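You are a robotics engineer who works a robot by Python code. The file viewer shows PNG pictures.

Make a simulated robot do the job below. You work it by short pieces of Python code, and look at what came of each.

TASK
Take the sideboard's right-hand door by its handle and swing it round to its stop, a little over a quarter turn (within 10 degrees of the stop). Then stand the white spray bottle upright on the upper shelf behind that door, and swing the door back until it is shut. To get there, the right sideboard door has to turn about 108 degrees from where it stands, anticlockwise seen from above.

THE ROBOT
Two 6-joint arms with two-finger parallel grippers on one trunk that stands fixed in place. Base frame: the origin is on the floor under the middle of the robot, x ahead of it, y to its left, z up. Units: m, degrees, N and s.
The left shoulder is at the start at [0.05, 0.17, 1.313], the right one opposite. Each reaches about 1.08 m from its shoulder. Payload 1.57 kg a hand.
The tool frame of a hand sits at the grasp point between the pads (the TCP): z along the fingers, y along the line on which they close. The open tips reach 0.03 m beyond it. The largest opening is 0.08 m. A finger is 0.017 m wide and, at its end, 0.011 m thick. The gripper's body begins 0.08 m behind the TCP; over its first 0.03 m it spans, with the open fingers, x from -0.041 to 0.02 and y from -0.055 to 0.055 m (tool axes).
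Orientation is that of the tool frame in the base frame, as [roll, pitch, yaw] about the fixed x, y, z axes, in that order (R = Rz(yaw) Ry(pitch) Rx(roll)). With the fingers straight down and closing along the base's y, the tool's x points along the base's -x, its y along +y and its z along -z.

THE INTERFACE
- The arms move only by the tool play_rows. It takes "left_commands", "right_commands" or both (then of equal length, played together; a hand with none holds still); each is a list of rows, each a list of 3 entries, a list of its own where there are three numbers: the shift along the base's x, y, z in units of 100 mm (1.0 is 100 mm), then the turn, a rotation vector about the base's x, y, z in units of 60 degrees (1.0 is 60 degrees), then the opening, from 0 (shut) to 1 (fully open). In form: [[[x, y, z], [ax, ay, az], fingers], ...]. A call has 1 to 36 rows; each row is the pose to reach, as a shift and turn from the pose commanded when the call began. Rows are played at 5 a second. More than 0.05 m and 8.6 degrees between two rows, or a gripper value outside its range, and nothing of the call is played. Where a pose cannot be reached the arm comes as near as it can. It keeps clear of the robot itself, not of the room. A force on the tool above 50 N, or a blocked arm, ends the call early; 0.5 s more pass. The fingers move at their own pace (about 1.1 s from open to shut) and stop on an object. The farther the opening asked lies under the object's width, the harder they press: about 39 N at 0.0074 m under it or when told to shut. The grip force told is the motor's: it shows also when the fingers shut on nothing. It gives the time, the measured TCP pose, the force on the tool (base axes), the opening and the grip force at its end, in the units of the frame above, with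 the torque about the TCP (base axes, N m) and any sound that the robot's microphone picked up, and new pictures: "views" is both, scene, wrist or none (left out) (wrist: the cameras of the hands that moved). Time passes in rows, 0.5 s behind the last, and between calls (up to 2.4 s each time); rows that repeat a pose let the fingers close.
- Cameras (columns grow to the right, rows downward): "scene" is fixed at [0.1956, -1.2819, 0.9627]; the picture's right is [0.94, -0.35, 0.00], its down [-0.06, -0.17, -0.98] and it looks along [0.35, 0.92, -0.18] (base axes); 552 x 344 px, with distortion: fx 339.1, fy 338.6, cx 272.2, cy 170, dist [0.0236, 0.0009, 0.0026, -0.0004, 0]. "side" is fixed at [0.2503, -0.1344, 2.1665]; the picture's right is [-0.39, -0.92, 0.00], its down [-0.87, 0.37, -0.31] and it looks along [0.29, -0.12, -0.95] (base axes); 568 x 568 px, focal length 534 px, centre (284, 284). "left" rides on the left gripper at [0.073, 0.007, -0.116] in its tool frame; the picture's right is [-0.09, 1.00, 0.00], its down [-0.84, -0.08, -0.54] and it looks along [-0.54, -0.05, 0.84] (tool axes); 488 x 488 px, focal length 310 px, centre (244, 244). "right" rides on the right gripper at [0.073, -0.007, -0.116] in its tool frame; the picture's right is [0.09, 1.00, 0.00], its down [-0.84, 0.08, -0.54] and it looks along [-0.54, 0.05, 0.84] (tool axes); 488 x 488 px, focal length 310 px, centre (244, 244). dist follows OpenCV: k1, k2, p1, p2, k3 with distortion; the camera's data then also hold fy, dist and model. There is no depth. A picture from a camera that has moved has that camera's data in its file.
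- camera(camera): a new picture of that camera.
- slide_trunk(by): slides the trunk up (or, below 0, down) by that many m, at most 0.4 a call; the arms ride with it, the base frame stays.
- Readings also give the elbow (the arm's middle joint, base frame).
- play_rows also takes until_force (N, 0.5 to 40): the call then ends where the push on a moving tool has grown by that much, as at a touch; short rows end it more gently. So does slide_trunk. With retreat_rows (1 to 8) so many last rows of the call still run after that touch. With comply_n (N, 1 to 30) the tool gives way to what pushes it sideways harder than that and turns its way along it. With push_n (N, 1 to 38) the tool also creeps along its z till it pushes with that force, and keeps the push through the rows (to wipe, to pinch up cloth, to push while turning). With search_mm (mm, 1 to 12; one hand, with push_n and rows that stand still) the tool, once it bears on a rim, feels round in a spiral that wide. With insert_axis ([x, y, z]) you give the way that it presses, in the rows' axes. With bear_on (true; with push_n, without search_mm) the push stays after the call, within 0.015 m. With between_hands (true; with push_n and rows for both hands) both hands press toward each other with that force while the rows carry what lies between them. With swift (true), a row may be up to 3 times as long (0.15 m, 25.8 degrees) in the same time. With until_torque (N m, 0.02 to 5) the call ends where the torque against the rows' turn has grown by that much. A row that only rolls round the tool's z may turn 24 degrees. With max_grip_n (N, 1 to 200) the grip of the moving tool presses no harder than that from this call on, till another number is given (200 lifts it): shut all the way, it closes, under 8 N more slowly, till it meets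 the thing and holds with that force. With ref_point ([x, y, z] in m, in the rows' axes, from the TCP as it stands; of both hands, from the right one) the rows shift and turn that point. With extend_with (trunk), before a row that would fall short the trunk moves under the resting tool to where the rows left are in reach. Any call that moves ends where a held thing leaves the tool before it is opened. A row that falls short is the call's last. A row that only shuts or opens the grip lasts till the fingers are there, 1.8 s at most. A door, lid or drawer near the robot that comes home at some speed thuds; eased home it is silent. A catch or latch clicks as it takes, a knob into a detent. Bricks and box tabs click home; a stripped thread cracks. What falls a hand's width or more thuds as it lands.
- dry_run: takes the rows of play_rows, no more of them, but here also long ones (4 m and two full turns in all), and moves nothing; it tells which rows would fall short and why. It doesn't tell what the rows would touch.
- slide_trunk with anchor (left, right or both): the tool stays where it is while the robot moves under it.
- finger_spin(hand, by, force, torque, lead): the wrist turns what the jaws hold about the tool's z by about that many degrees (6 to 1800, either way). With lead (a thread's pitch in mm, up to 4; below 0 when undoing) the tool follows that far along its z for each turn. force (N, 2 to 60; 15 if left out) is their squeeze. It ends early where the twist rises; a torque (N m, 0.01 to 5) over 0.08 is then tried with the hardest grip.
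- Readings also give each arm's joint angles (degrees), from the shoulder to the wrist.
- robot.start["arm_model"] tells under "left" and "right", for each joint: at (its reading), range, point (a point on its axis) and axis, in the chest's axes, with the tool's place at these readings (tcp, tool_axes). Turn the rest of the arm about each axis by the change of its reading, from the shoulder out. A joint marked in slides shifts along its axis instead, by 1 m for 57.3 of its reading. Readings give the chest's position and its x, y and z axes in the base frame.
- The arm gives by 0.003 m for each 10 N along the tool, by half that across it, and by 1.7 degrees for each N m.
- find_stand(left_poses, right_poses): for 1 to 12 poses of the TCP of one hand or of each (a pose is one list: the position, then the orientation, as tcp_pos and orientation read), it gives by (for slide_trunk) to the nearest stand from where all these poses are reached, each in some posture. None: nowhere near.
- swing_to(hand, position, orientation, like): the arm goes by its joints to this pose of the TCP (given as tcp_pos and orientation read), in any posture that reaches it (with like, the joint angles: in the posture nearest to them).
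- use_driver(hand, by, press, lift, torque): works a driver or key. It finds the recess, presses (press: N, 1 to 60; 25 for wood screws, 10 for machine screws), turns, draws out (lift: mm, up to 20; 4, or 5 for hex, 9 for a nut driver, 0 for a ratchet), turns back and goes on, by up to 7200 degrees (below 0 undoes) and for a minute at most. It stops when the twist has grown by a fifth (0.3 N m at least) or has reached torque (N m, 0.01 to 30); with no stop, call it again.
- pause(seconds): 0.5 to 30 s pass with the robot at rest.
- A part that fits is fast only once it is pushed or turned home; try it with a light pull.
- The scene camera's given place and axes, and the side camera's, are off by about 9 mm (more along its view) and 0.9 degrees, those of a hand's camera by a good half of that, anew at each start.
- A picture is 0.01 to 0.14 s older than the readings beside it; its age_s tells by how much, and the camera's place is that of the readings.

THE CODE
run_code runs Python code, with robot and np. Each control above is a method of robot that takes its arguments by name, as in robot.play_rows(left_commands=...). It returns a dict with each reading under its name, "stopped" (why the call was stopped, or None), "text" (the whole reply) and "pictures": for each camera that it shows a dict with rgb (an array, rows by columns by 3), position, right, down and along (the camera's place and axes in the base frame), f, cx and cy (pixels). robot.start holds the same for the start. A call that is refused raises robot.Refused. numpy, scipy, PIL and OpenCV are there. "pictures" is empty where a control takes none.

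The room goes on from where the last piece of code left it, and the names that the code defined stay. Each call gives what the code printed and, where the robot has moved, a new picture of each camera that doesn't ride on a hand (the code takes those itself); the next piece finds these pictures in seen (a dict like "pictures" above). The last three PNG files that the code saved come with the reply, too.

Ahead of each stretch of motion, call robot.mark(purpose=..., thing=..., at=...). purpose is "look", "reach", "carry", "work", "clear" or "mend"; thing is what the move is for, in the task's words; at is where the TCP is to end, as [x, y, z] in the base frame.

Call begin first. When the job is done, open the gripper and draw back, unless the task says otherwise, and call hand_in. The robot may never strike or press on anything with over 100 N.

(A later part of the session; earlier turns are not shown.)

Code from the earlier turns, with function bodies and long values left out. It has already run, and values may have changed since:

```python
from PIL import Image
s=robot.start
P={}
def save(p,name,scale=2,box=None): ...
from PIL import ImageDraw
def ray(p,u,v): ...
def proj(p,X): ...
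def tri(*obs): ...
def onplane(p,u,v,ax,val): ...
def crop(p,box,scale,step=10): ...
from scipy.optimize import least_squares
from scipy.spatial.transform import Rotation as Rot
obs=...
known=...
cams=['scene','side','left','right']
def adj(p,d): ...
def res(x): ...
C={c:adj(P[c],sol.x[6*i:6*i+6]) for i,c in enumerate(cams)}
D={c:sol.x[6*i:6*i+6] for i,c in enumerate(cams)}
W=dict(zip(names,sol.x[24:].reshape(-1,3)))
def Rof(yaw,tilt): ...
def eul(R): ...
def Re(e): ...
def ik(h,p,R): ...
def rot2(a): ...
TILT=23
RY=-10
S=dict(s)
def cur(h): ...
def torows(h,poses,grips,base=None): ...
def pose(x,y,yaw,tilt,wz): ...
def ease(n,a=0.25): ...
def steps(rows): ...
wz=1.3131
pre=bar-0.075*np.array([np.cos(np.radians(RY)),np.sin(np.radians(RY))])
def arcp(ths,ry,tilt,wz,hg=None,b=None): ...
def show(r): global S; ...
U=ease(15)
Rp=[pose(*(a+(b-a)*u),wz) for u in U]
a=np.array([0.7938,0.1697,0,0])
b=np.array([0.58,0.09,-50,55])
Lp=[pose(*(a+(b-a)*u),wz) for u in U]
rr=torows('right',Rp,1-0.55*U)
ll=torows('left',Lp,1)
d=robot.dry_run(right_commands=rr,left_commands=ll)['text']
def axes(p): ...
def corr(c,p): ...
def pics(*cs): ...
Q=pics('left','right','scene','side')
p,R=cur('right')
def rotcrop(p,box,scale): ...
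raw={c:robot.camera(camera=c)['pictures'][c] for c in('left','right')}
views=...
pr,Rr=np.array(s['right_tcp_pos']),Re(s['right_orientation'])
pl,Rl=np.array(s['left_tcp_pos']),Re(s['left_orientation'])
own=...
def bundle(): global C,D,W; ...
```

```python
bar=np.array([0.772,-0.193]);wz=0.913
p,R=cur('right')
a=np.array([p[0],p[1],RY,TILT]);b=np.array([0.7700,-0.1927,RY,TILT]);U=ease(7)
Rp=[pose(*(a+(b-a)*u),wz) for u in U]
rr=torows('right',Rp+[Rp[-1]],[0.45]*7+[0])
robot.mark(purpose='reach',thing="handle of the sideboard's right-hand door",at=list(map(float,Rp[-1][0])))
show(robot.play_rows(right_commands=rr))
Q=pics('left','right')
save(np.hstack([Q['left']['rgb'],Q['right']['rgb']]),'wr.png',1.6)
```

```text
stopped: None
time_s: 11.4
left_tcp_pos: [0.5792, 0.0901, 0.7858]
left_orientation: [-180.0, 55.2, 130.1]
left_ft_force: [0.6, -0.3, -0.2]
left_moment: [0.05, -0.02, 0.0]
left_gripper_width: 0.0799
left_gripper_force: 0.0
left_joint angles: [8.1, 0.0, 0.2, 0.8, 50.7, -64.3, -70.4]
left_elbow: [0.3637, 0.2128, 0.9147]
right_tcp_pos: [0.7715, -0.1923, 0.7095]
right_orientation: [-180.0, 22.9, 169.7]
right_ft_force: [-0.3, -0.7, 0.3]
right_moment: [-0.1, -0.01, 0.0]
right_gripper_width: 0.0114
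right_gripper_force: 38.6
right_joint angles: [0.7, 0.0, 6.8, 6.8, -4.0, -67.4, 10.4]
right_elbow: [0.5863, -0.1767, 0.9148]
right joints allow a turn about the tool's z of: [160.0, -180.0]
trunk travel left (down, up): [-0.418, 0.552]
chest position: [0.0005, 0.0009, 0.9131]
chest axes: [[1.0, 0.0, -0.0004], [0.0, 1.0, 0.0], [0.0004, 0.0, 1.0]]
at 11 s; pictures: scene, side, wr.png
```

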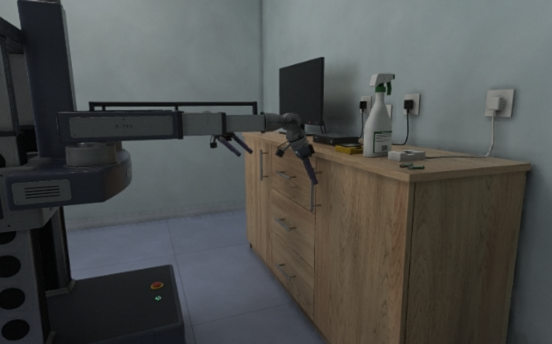

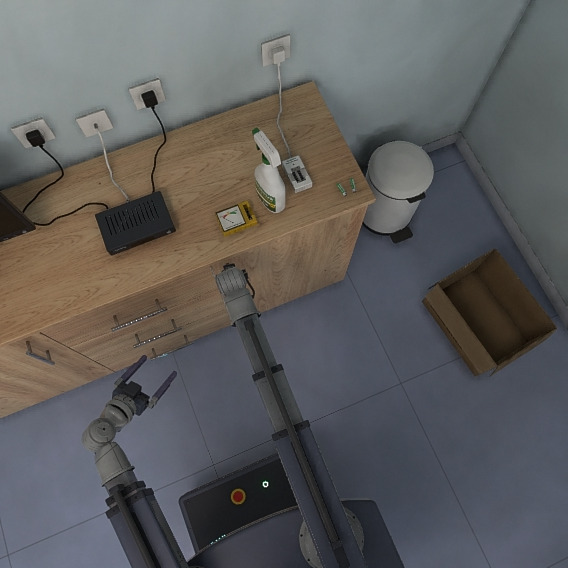

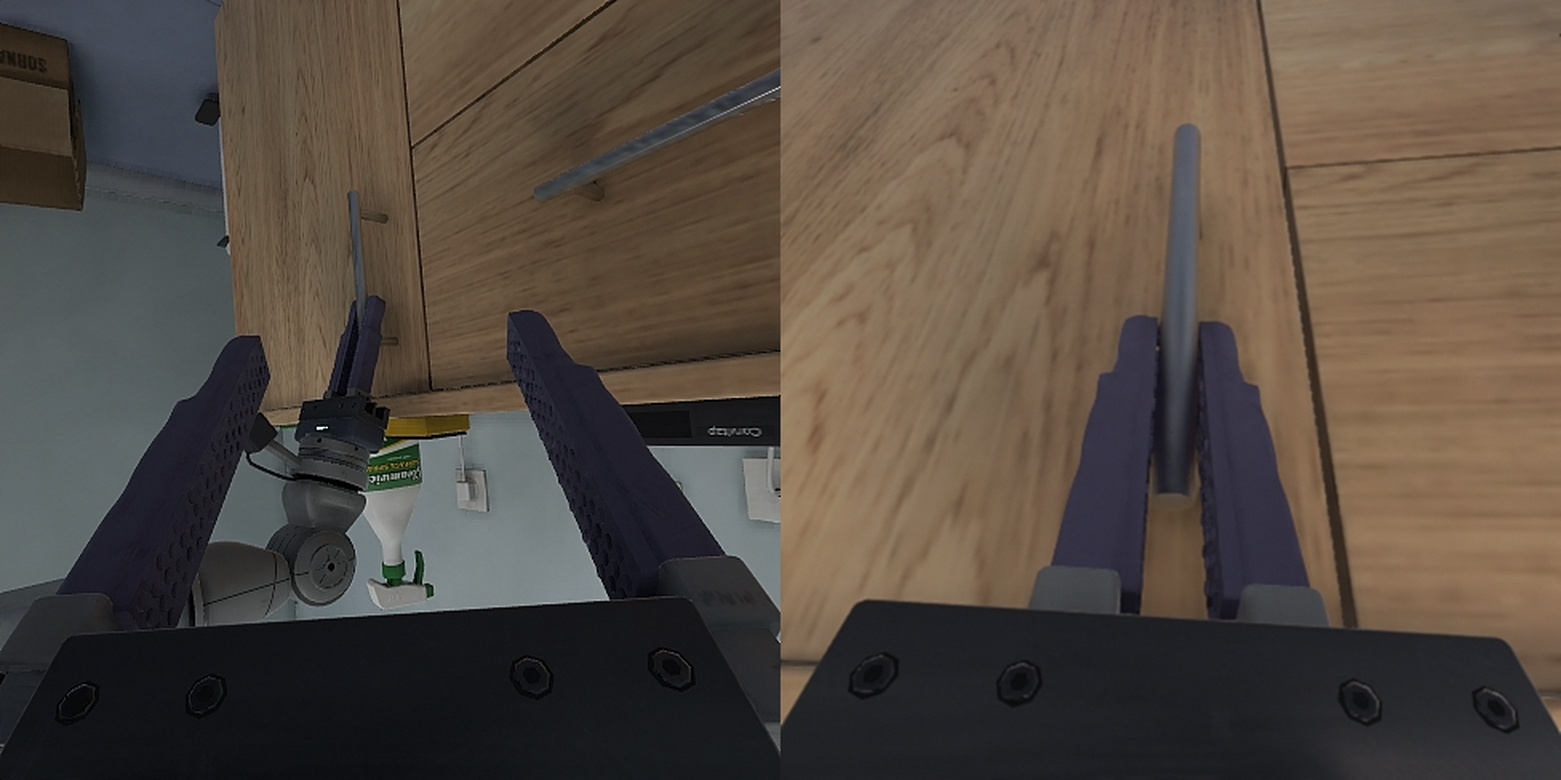

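```python
Qg=Q
g0=np.array(S['right_tcp_pos']);yaw0=-10.3
hinge=np.array([0.819,-0.634])
def arcrows(dths,grip=0):
    p,R=cur('right')
    return [[list(map(float,np.r_[hinge+rot2(t)@(p[:2]-hinge)-p[:2],0]*10)),[0,0,float(t/60)],grip] for t in dths]
rr=arcrows(40*ease(20,0.3));print(steps(rr))
robot.mark(purpose='work',thing="the sideboard's right-hand door",at=[*map(float,hinge+rot2(108)@(g0[:2]-hinge)),0.709])
show(robot.play_rows(right_commands=rr,comply_n=8))
p,R=cur('right');print(np.linalg.norm(p[:2]-hinge),np.linalg.norm(g0[:2]-hinge),hinge+rot2(40)@(g0[:2]-hinge))
Q=pics('left','right','side','scene')
save(np.hstack([Q['left']['rgb'],Q['right']['rgb']]),'wr.png',1.6)
crop(Q['side'],(190,170,410,420),5).save('b.png')
```

```text
(np.float64(0.01982888715036868), np.float64(2.5576011029268404))
stopped: None
time_s: 14.9
left_tcp_pos: [0.5793, 0.0896, 0.7861]
left_orientation: [180.0, 55.0, 129.9]
left_ft_force: [0.4, -0.2, -0.1]
left_moment: [-0.01, -0.01, 0.0]
left_gripper_width: 0.0799
left_gripper_force: 0.1
left_joint angles: [8.0, 0.0, 0.1, 0.8, 50.7, -64.3, -70.4]
left_elbow: [0.3623, 0.2133, 0.9156]
right_tcp_pos: [0.5322, -0.2887, 0.7096]
right_orientation: [-180.0, 23.3, -157.5]
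right_ft_force: [-4.7, 6.2, -15.3]
right_moment: [-0.27, -0.17, 0.11]
right_gripper_width: 0.0114
right_gripper_force: 38.5
right_joint angles: [20.6, 0.0, 0.8, 0.8, 16.4, -73.2, -45.6]
right_elbow: [0.3601, -0.2862, 0.9135]
right hand out of reach, approached as far as the arm can: row 16 (row 16: the arm can't take that pose from this posture; short by 0.014 m and 2.0 degrees)
right joints allow a turn about the tool's z of: [210.0, -120.0]
trunk travel left (down, up): [-0.418, 0.552]
chest position: [0.0009, 0.0006, 0.9129]
chest axes: [[1.0, 0.0, -0.0008], [0.0, 1.0, 0.0004], [0.0008, -0.0004, 1.0]]
0.4488722869592196 0.4442467107362754 [ 0.4987 -0.3262]
at 15 s; pictures: scene, side, wr.png, b.png
```

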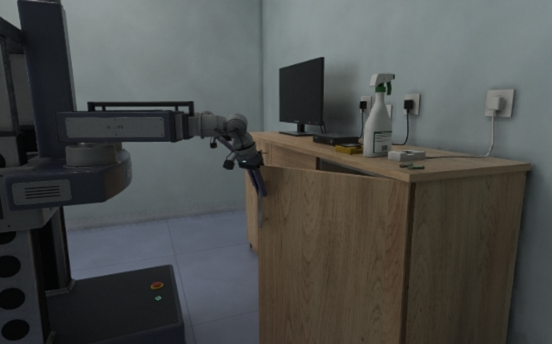

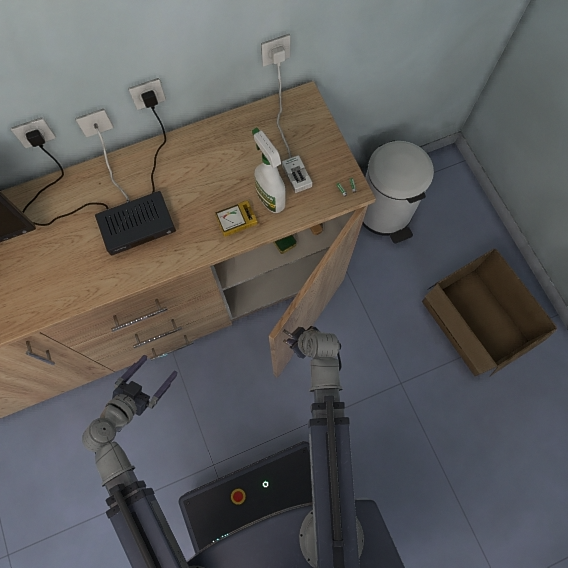

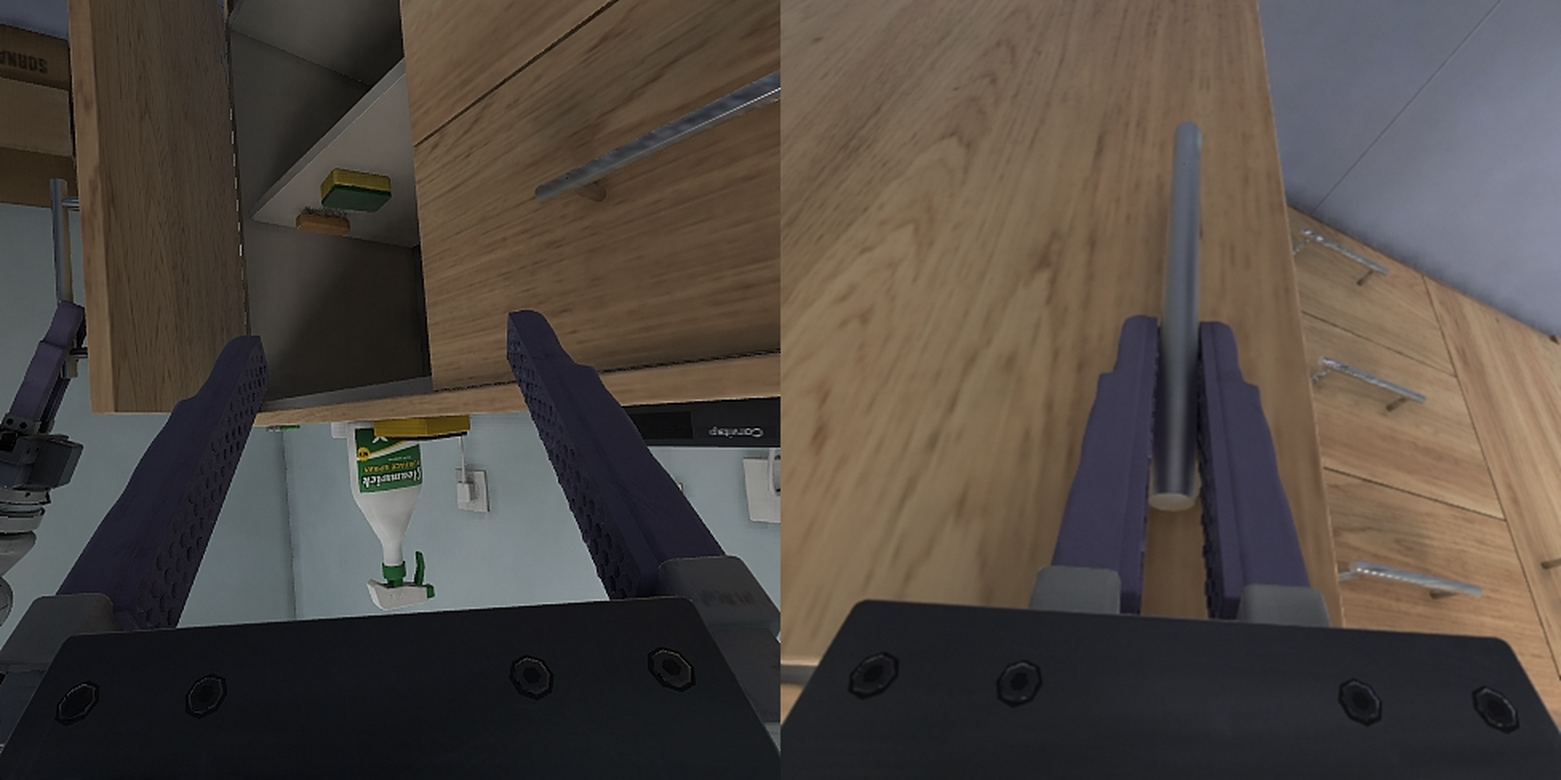

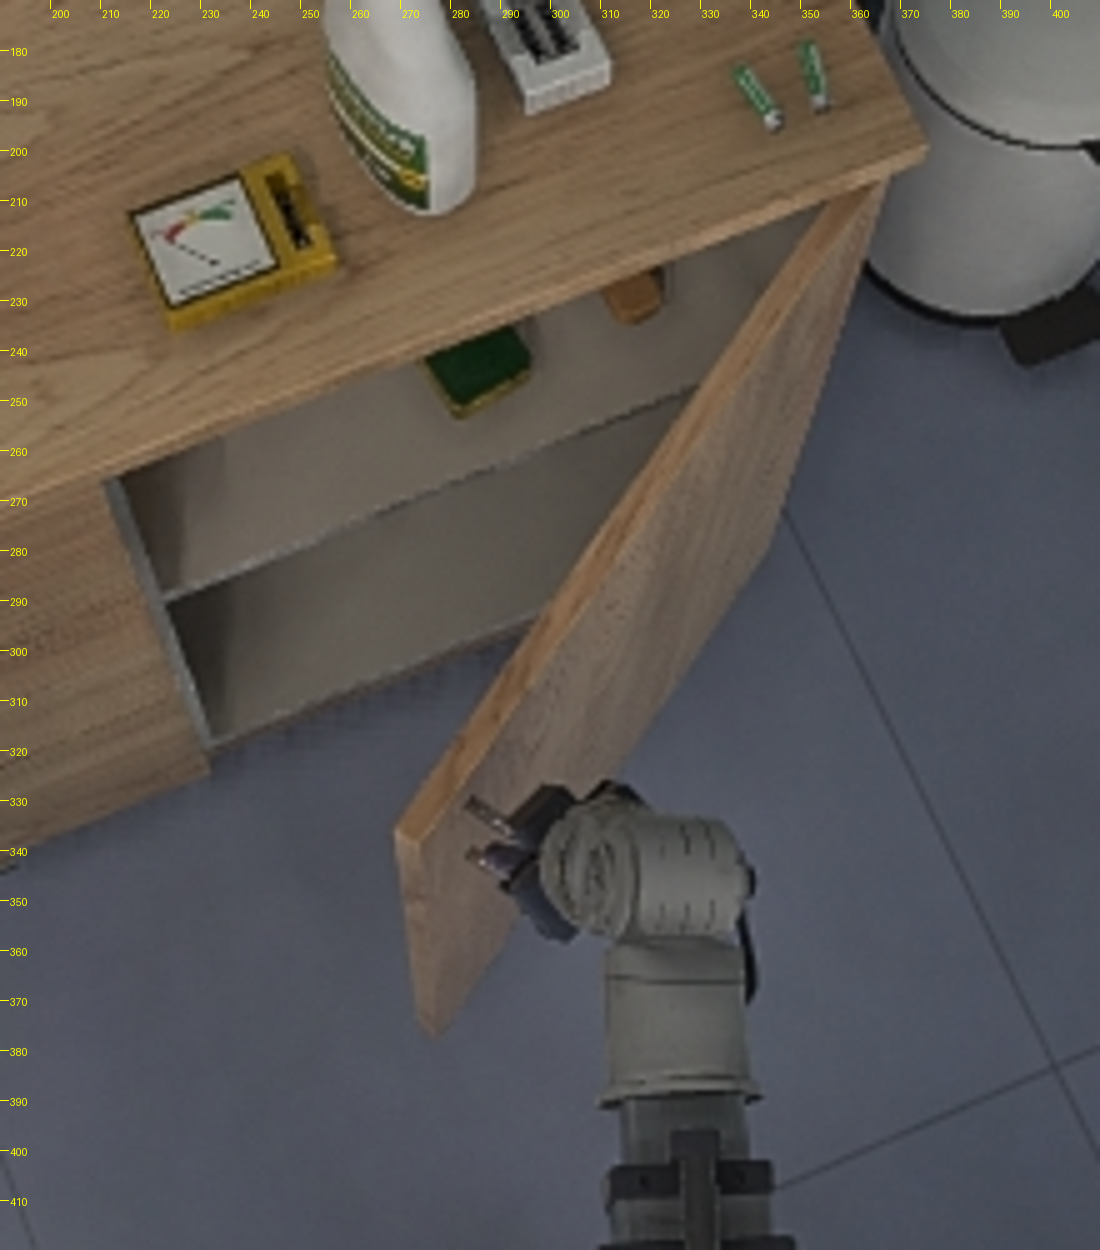

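```python
a1=onplane(C['side'],273,338.2,2,0.777);a0=onplane(C['side'],367,206.3,2,0.775);a2=onplane(C['side'],268.8,335,2,0.777)
print(a1,a0,a2,np.degrees(np.arctan2(*(a1-a0)[[1,0]]))-90)
b1=onplane(C['side'],277.8,377.6,2,0.074);b0=onplane(C['side'],343.4,279.3,2,0.074)
print(b1,b0,np.degrees(np.arctan2(*(b1-b0)[[1,0]]))-90)
g1=np.array(S['right_tcp_pos'])
for hy in(-0.632,-0.636,-0.640):
    m=(g0+g1)[:2]/2;d=(g1-g0)[:2];print(hy,m[0]-(hy-m[1])*d[1]/d[0])
for sh in ([0,0,0],[0,0,.2],[0,0,-.2],[0,0,.3],[0,0,-.3],[-.2,.07,0],[-.3,.11,0],[-.4,.15,0],[-.5,.19,0]):
    print(sh,robot.dry_run(right_commands=[[[v*k/4 for v in sh],[0,0,0],0] for k in(1,2,3,4)])['text'][:150])
    print('   ',robot.dry_run(right_commands=[[sh,[0,0,0],0]])['text'][:150])
hinge=np.array([0.811,-0.636])
for n in(20,26,30,36): print(n,robot.dry_run(right_commands=arcrows(75*ease(n,0.15)))['text'])
print(ik('right',*cur('right')))
```

```text
[ 0.5451 -0.2269  0.777 ] [ 0.7979 -0.6234  0.775 ] [ 0.5574 -0.22    0.777 ] 32.5225010312886
[ 0.5428 -0.231   0.074 ] [ 0.8111 -0.636   0.074 ] 33.51444929040552
-0.632 0.8095624947764314
-0.636 0.8111738612620143
-0.64 0.8127852277475973
[0, 0, 0] every row is in reach
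    every row is in reach
[0, 0, 0.2] right hand would fall short: row 1, 2, 3, 4 (row 1: the arm can't take that pose from this posture; short by 0.004 m and 0.0 degrees; no clear posture
    right hand would fall short: row 1 (row 1: the arm can't take that pose from this posture; short by 0.019 m and 0.0 degrees; no clear posture reaches 
[0, 0, -0.2] right hand would fall short: row 1, 2, 3, 4 (row 1: the arm can't take that pose from this posture; short by 0.006 m and 0.0 degrees; no clear posture
    right hand would fall short: row 1 (row 1: the arm can't take that pose from this posture; short by 0.021 m and 0.0 degrees; no clear posture reaches 
[0, 0, 0.3] right hand would fall short: row 1, 2, 3, 4 (row 1: the arm can't take that pose from this posture; short by 0.006 m and 0.0 degrees; no clear posture
    right hand would fall short: row 1 (row 1: the arm can't take that pose from this posture; short by 0.029 m and 0.0 degrees; no clear posture reaches 
[0, 0, -0.3] right hand would fall short: row 1, 2, 3, 4 (row 1: the arm can't take that pose from this posture; short by 0.009 m and 0.0 degrees; no clear posture
    right hand would fall short: row 1 (row 1: the arm can't take that pose from this posture; short by 0.031 m and 0.0 degrees; no clear posture reaches 
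[-0.2, 0.07, 0] every row is in reach
    every row is in reach
[-0.3, 0.11, 0] right hand would fall short: row 4 (row 4: joint 2, 3 at its end (1 is at the shoulder); short by 0.008 m and 0.0 degrees; no clear posture reaches th
    right hand would fall short: row 1 (row 1: joint 2, 3 at its end (1 is at the shoulder); short by 0.008 m and 0.0 degrees; no clear posture reaches th
[-0.4, 0.15, 0] right hand would fall short: row 3, 4 (row 3: joint 2, 3 at its end (1 is at the shoulder); short by 0.008 m and 0.0 degrees; no clear posture reaches
    right hand would fall short: row 1 (row 1: joint 2, 3 at its end (1 is at the shoulder); short by 0.018 m and 0.0 degrees; no clear posture reaches th
[-0.5, 0.19, 0] right hand would fall short: row 3, 4 (row 3: joint 2, 3 at its end (1 is at the shoulder); short by 0.016 m and 0.0 degrees; no clear posture reaches
    right hand would fall short: row 1 (row 1: joint 2, 3 at its end (1 is at the shoulder); short by 0.029 m and 0.0 degrees; no clear posture reaches th
20 every row is in reach
26 every row is in reach
30 every row is in reach
36 every row is in reach
[-20.786   0.428  16.451 -73.266 -45.722   0.913]
at 15 s; pictures: scene, side
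```

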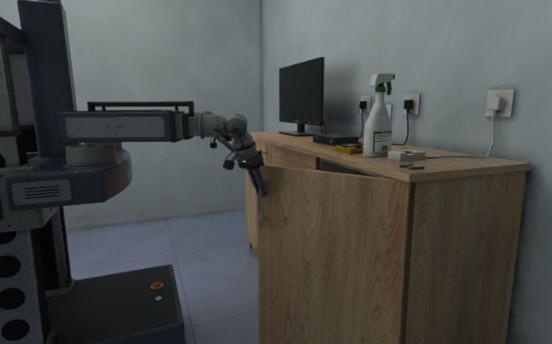

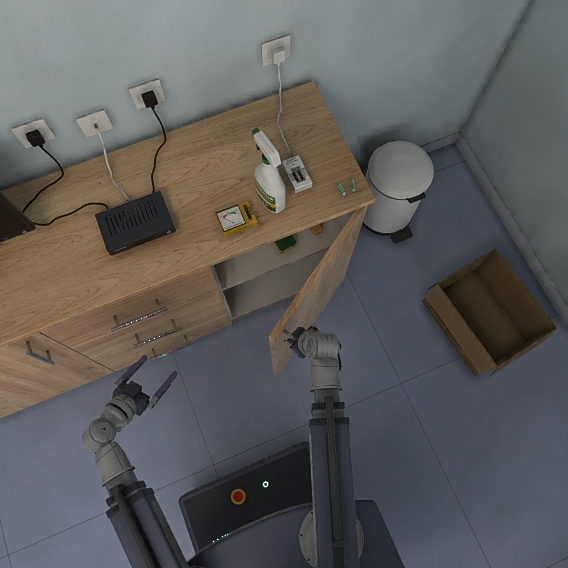

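```python
def doorang(p=None):
    p=np.array(S['right_tcp_pos']) if p is None else p
    a=p[:2]-hinge;b=g0[:2]-hinge
    return np.degrees(np.arctan2(b[0]*a[1]-b[1]*a[0],a@b)),np.linalg.norm(a)
th1,r1=doorang();print(th1,r1)
p,R=cur('right');U=ease(28,0.25);Rp=[]
for u in U:
    t=(102-th1)*u;k=min(1,u*4)
    Rp.append((np.r_[hinge+rot2(t)@(p[:2]-hinge)*(1+k*0.0007/r1),p[2]],Rof(22.5+t+0.6*k,23.3-0.5*k)))
rr=torows('right',Rp,0);print(steps(rr))
d=robot.dry_run(right_commands=rr)['text'];print(d);assert 'fall short' not in d
robot.mark(purpose='work',thing="the sideboard's right-hand door",at=[*map(float,hinge+rot2(108)@(g0[:2]-hinge)),0.709])
show(robot.play_rows(right_commands=rr));print(doorang())
Q=pics('left','right','side','scene')
save(np.hstack([Q['left']['rgb'],Q['right']['rgb']]),'wr.png',1.6)
```

```text
33.66895385385131 0.44536134767175295
(np.float64(0.02321444092612125), np.float64(3.088167238485175))
every row is in reach
stopped: None
time_s: 21.0
left_tcp_pos: [0.5764, 0.0894, 0.7876]
left_orientation: [180.0, 55.1, 129.9]
left_ft_force: [0.1, 0.8, 0.3]
left_moment: [0.0, 0.0, 0.02]
left_gripper_width: 0.0799
left_gripper_force: 0.1
left_joint angles: [8.0, 0.0, 0.1, 0.8, 50.6, -64.3, -70.4]
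left_elbow: [0.3623, 0.2133, 0.9156]
right_tcp_pos: [0.3822, -0.7697, 0.7104]
right_orientation: [179.9, 23.1, -88.9]
right_ft_force: [-10.8, -2.9, 6.1]
right_moment: [0.16, -0.4, -0.02]
right_gripper_width: 0.0114
right_gripper_force: 39.1
right_joint angles: [64.0, 0.0, 10.4, 10.4, 10.1, -110.9, -153.2]
right_elbow: [0.3387, -0.7686, 0.9111]
right joints allow a turn about the tool's z of: [320.0, -20.0]
trunk travel left (down, up): [-0.418, 0.552]
chest position: [-0.0006, -0.0007, 0.9125]
chest axes: [[1.0, -0.0001, 0.0009], [0.0001, 1.0, 0.0006], [-0.0009, -0.0006, 1.0]]
(np.float64(102.23020310143725), np.float64(0.4491604724371904))
at 21 s; pictures: scene, side, wr.png
```

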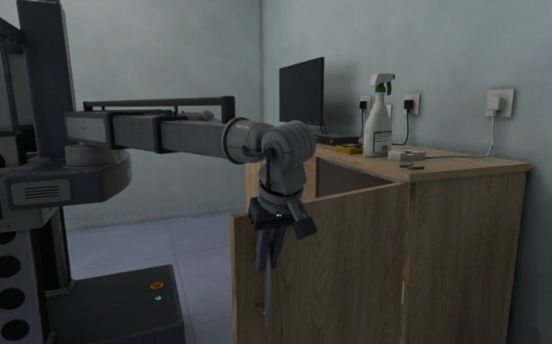

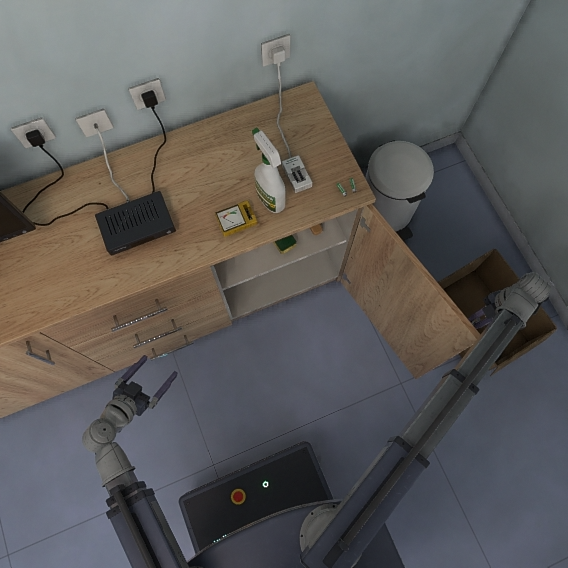

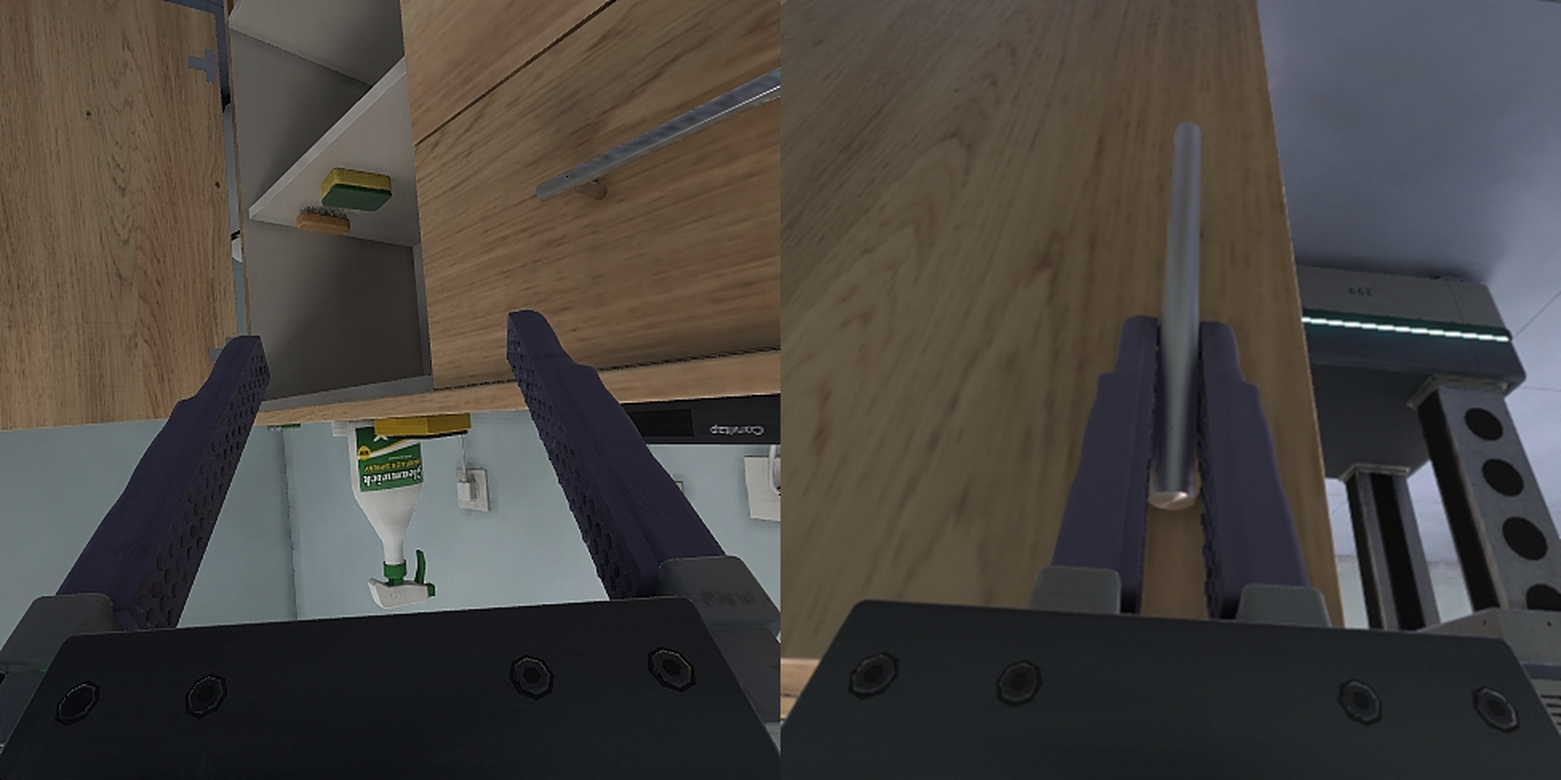

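```python
Q2=Q
g2=np.array(S['right_tcp_pos'])
A=2*np.array([g1[:2]-g0[:2],g2[:2]-g0[:2]]);b=np.array([g1[:2]@g1[:2]-g0[:2]@g0[:2],g2[:2]@g2[:2]-g0[:2]@g0[:2]])
hinge=np.linalg.solve(A,b);print(hinge,doorang())
th2,r2=doorang()
p,R=cur('right');Rp=[]
for u in np.linspace(0,1,15)[1:]:
    t=(110.5-th2)*u;k=min(1,u*4)
    Rp.append((np.r_[hinge+rot2(t)@(p[:2]-hinge)*(1+k*0.001/r2),p[2]],Rot.from_euler('z',t,degrees=True).as_matrix()@R))
rr=torows('right',Rp,0);print(steps(rr))
d=robot.dry_run(right_commands=rr)['text'];print(d);assert 'fall short' not in d
show(robot.play_rows(right_commands=rr,until_force=7));print(doorang())
Q=pics('left','right','side','scene')
save(np.hstack([Q['left']['rgb'],Q['right']['rgb']]),'wr.png',1.6)
```

```text
[ 0.8128 -0.6401] (np.float64(101.47653294838298), np.float64(0.44970510879491))
(np.float64(0.0050748932508714924), np.float64(0.6445333608297885))
every row is in reach
stopped: stopped in row 11 (right hand): the force on the tool changed by as much as was asked; the commanded pose now lies on the row's line, as far along as the tool got
time_s: 23.8
left_tcp_pos: [0.5769, 0.0895, 0.7873]
left_orientation: [180.0, 55.1, 129.9]
left_ft_force: [0.0, -0.5, -0.1]
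left_moment: [-0.01, -0.02, 0.02]
left_gripper_width: 0.0799
left_gripper_force: 0.0
left_joint angles: [8.0, 0.0, 0.1, 0.8, 50.6, -64.2, -70.4]
left_elbow: [0.3623, 0.2133, 0.9156]
right_tcp_pos: [0.3979, -0.814, 0.7101]
right_orientation: [180.0, 23.1, -82.7]
right_ft_force: [-1.3, -0.6, 7.8]
right_moment: [-0.1, -0.02, 0.03]
right_gripper_width: 0.0114
right_gripper_force: 38.7
right_joint angles: [63.7, 0.0, 11.8, 11.8, 7.8, -111.8, -159.6]
right_elbow: [0.365, -0.8073, 0.9136]
right joints allow a turn about the tool's z of: [330.0, -10.0]
trunk travel left (down, up): [-0.418, 0.552]
chest position: [-0.0001, -0.0005, 0.9125]
chest axes: [[1.0, 0.0001, 0.0004], [-0.0001, 1.0, 0.0003], [-0.0004, -0.0003, 1.0]]
stopped in row 11 (right hand): the force on the tool changed by as much as was asked; the commanded pose now lies on the row's line, as far along as the tool got
(np.float64(107.46607913161935), np.float64(0.44989372154659035))
at 24 s; pictures: scene, side, wr.png
```

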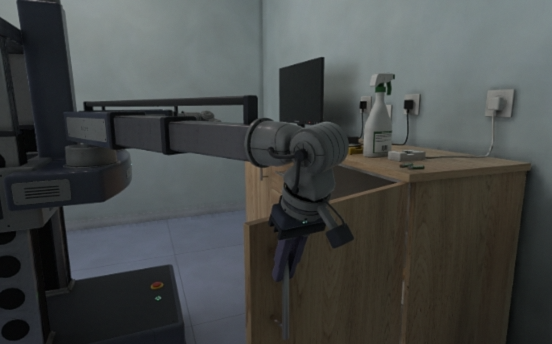

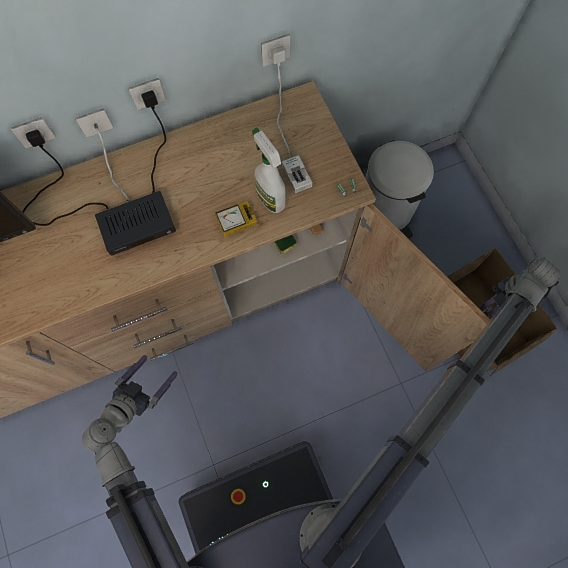

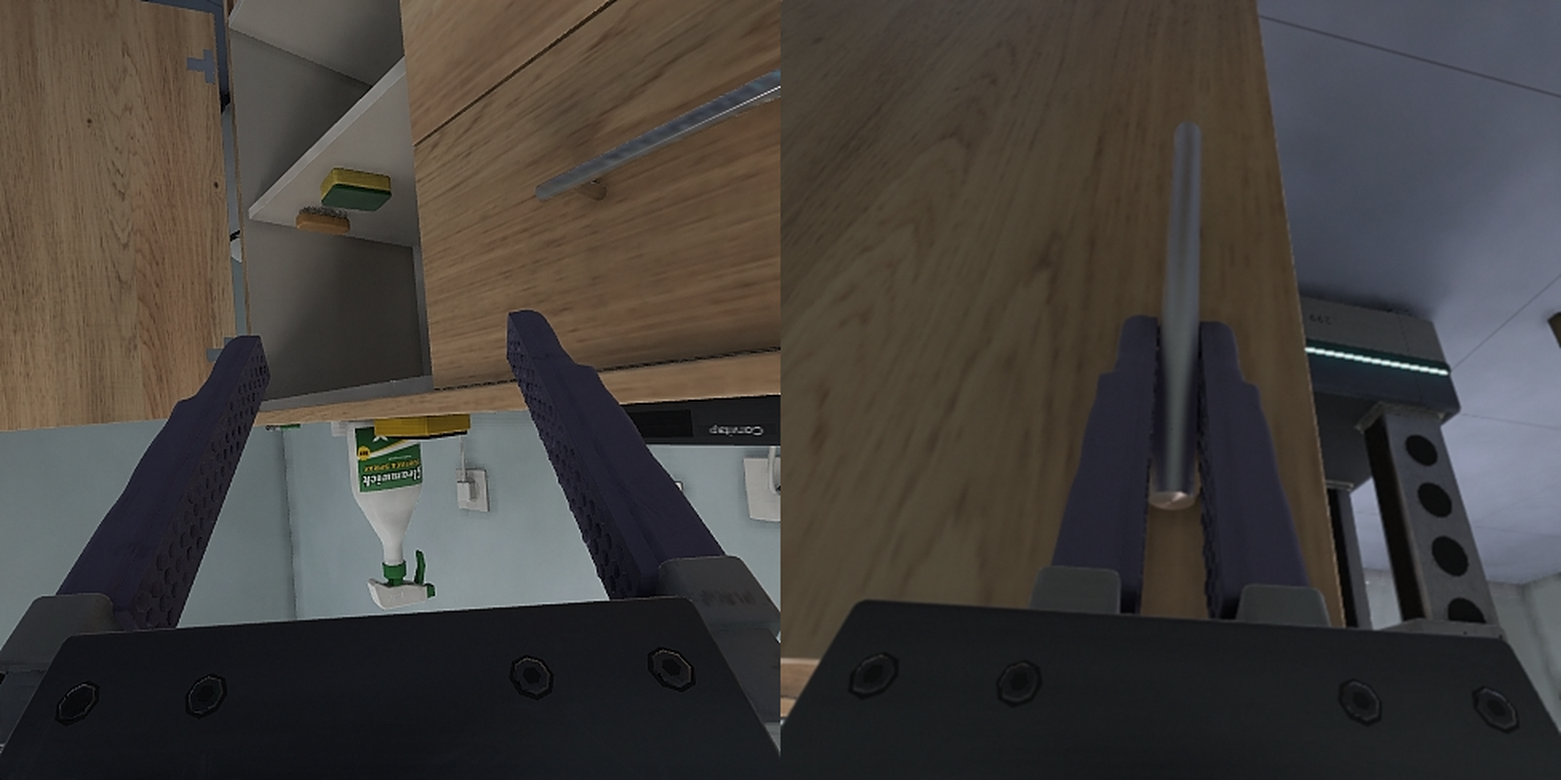

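```python
Q3=Q;g3=np.array(S['right_tcp_pos']);R3=Re(S['right_orientation'])
def bright(p,g=0.7): return (255*(p['rgb']/255.)**g).astype(np.uint8)
crop(bright(Q['left']),(130,0,290,275),5).save('a.png')
crop(bright(Q['side']),(200,195,380,330),8).save('b.png')
```

```text
at 24 s; pictures: a.png, b.png
```

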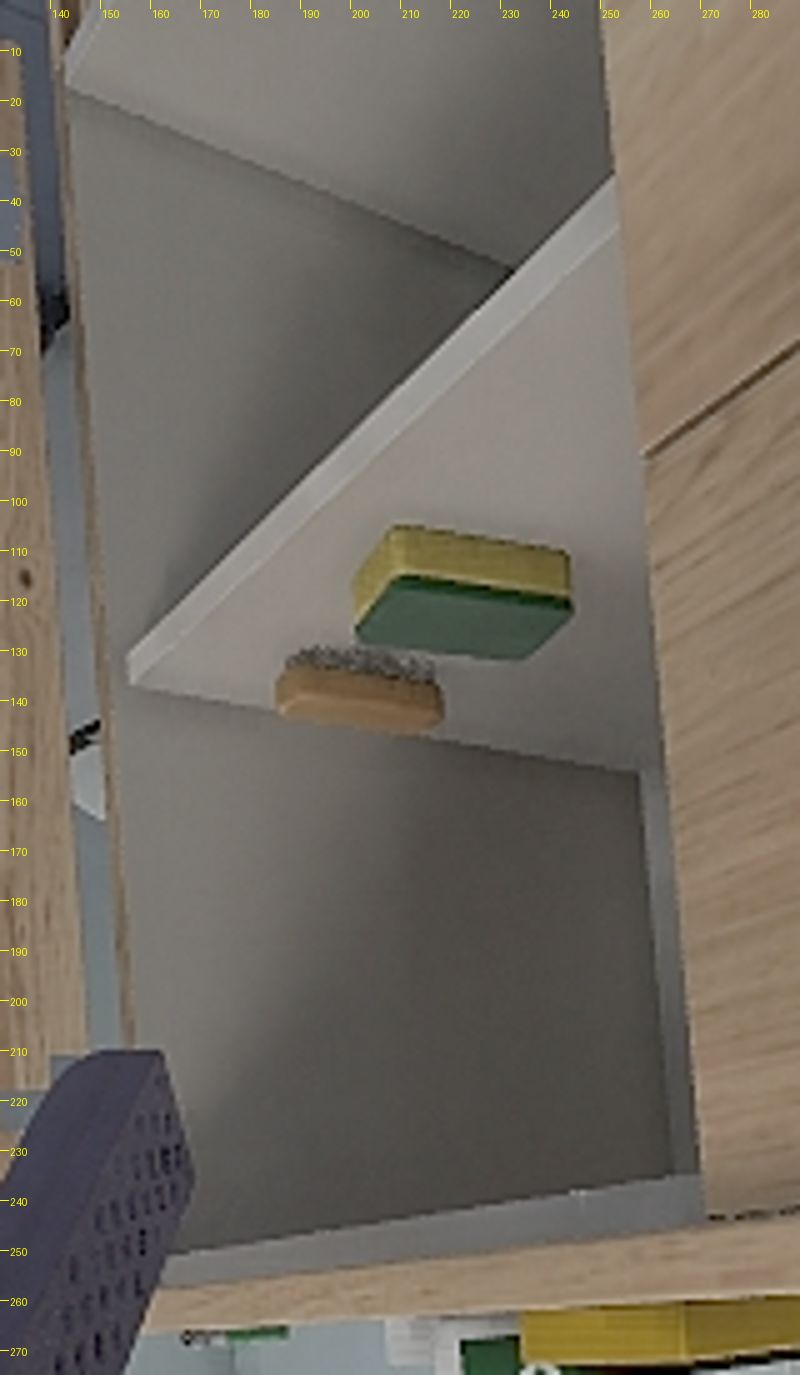

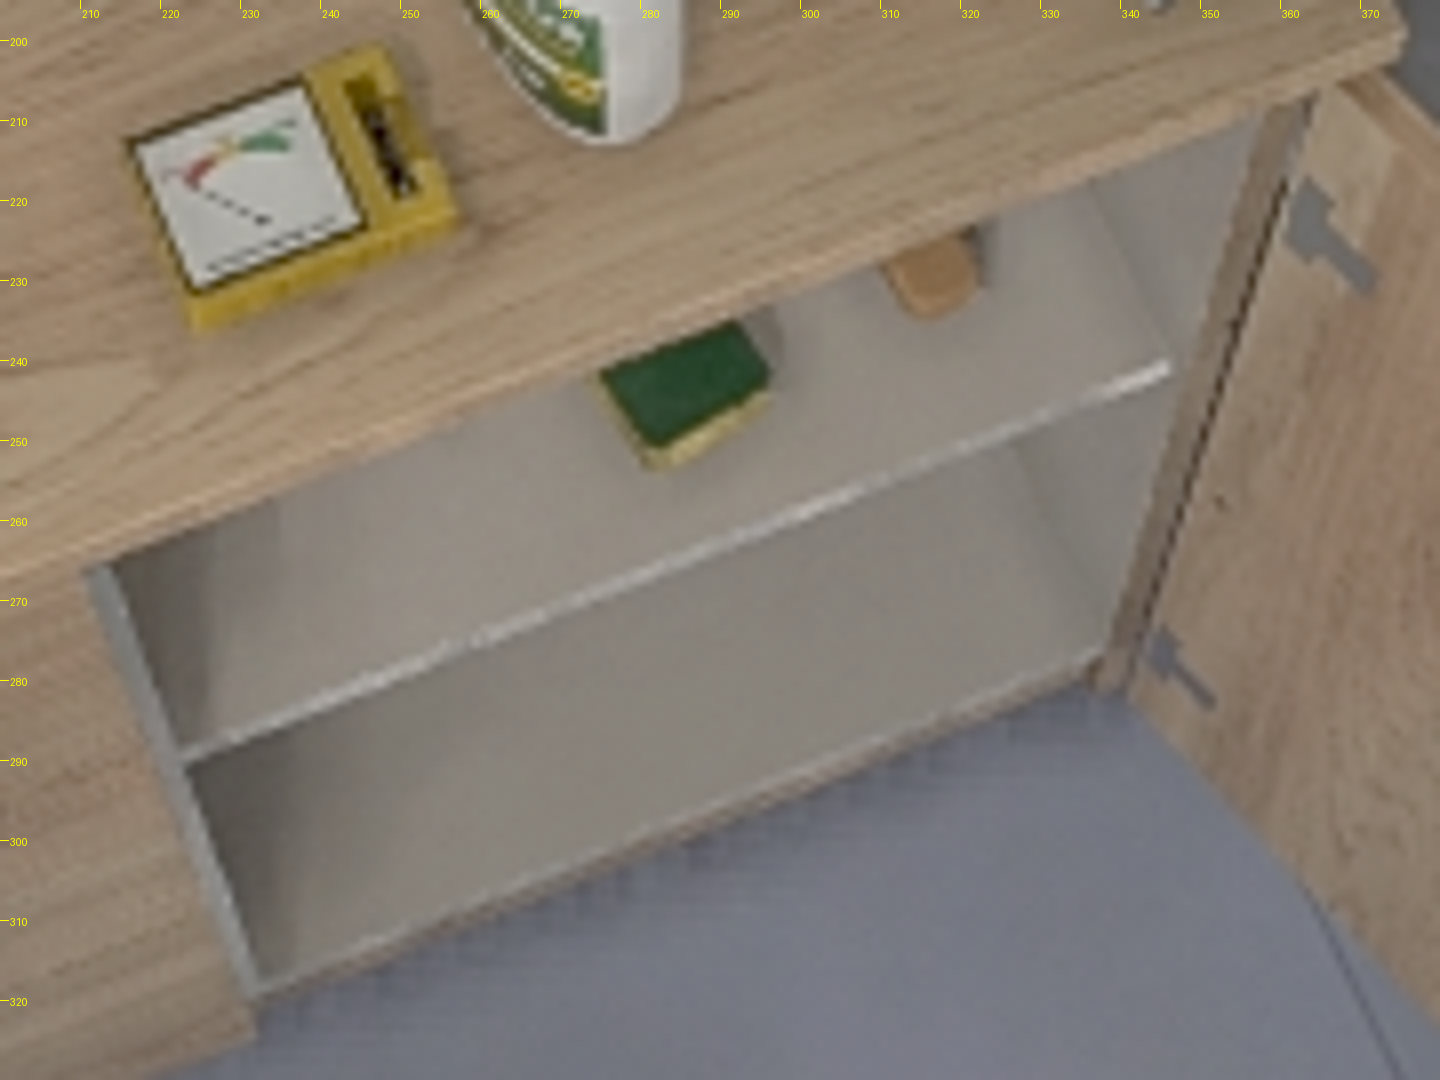

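```python
l,sd=Q['left'],Q['side']
sh=tri((l,156.2,136.8),(sd,346.2,239.8));print('shelf FR top',sh)
zs=sh[0][2]
print('shelf FL',onplane(sd,222.5,288.7,2,zs),onplane(l,253.6,45,2,zs),'back',onplane(l,257.5,154.3,2,zs))
print('sponge topFL',tri((l,210,114.7),(sd,281.7,251)),'topFR',tri((l,201.2,127.5),(sd,296.6,242)),'botFL',tri((l,208.5,104.7),(sd,281.7,254.2)))
print('sponge BL',onplane(l,244,110,2,zs))
print('ceiling',onplane(l,264.5,235,1,-0.62),onplane(l,165,250.5,1,-0.62))
print('bottom',tri((l,143.2,17.7),(sd,337.8,275.3)))
# bottle overlay
def overlay(p,box,sc,pts):
    im=crop(p,box,sc);d=ImageDraw.Draw(im)
    for X in pts:
        u,v=(proj(p,X)-box[:2])*sc;d.ellipse([u-1,v-1,u+1,v+1],fill='red')
    return im
def ring(c,yaw,a,b,z,n=2.4):
    t=np.linspace(0,2*np.pi,48);xy=np.c_[a*np.sign(np.cos(t))*abs(np.cos(t))**(2/n),b*np.sign(np.sin(t))*abs(np.sin(t))**(2/n)]@rot2(yaw).T+c
    return [np.r_[q,z] for q in xy]
bc=np.array([0.9135,-0.3735]);byaw=10.5
pts=ring(bc,byaw,.05,.028,.803)+ring(bc,byaw,.05,.028,.895)+ring(bc,byaw,.015,.015,.995,2)
im=Image.new('RGB',(1800,950))
im.paste(overlay(C['scene'],(355,68,400,162),10,pts),(0,0))
im.paste(overlay(C['side'],(247,123,292,218),10,pts),(450,0))
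im.paste(overlay(C['l1'],(210,255,275,385),7,pts),(900,0))
im.paste(overlay(C['right'],(268,350,313,400),10,pts),(1355,0))
im.save('a.png')
```

```text
shelf FR top (array([ 0.843 , -0.6193,  0.4364]), [0.0004, 0.0004])
shelf FL [ 0.8422 -0.1568  0.4364] [ 0.8416 -0.1789  0.4364] back [ 1.216  -0.6187  0.4364]
sponge topFL (array([ 0.8821, -0.3918,  0.4596]), [0.0006, 0.0006]) topFR (array([ 0.8911, -0.4508,  0.4653]), [0.0002, 0.0002]) botFL (array([ 0.8794, -0.3906,  0.4371]), [0.0006, 0.0006])
sponge BL [ 0.9694 -0.3739  0.4364]
ceiling [ 1.2181 -0.62    0.7244] [ 0.8455 -0.62    0.7587]
bottom (array([ 0.8293, -0.6167,  0.097 ]), [0.0002, 0.0002])
at 24 s; pictures: a.png
```

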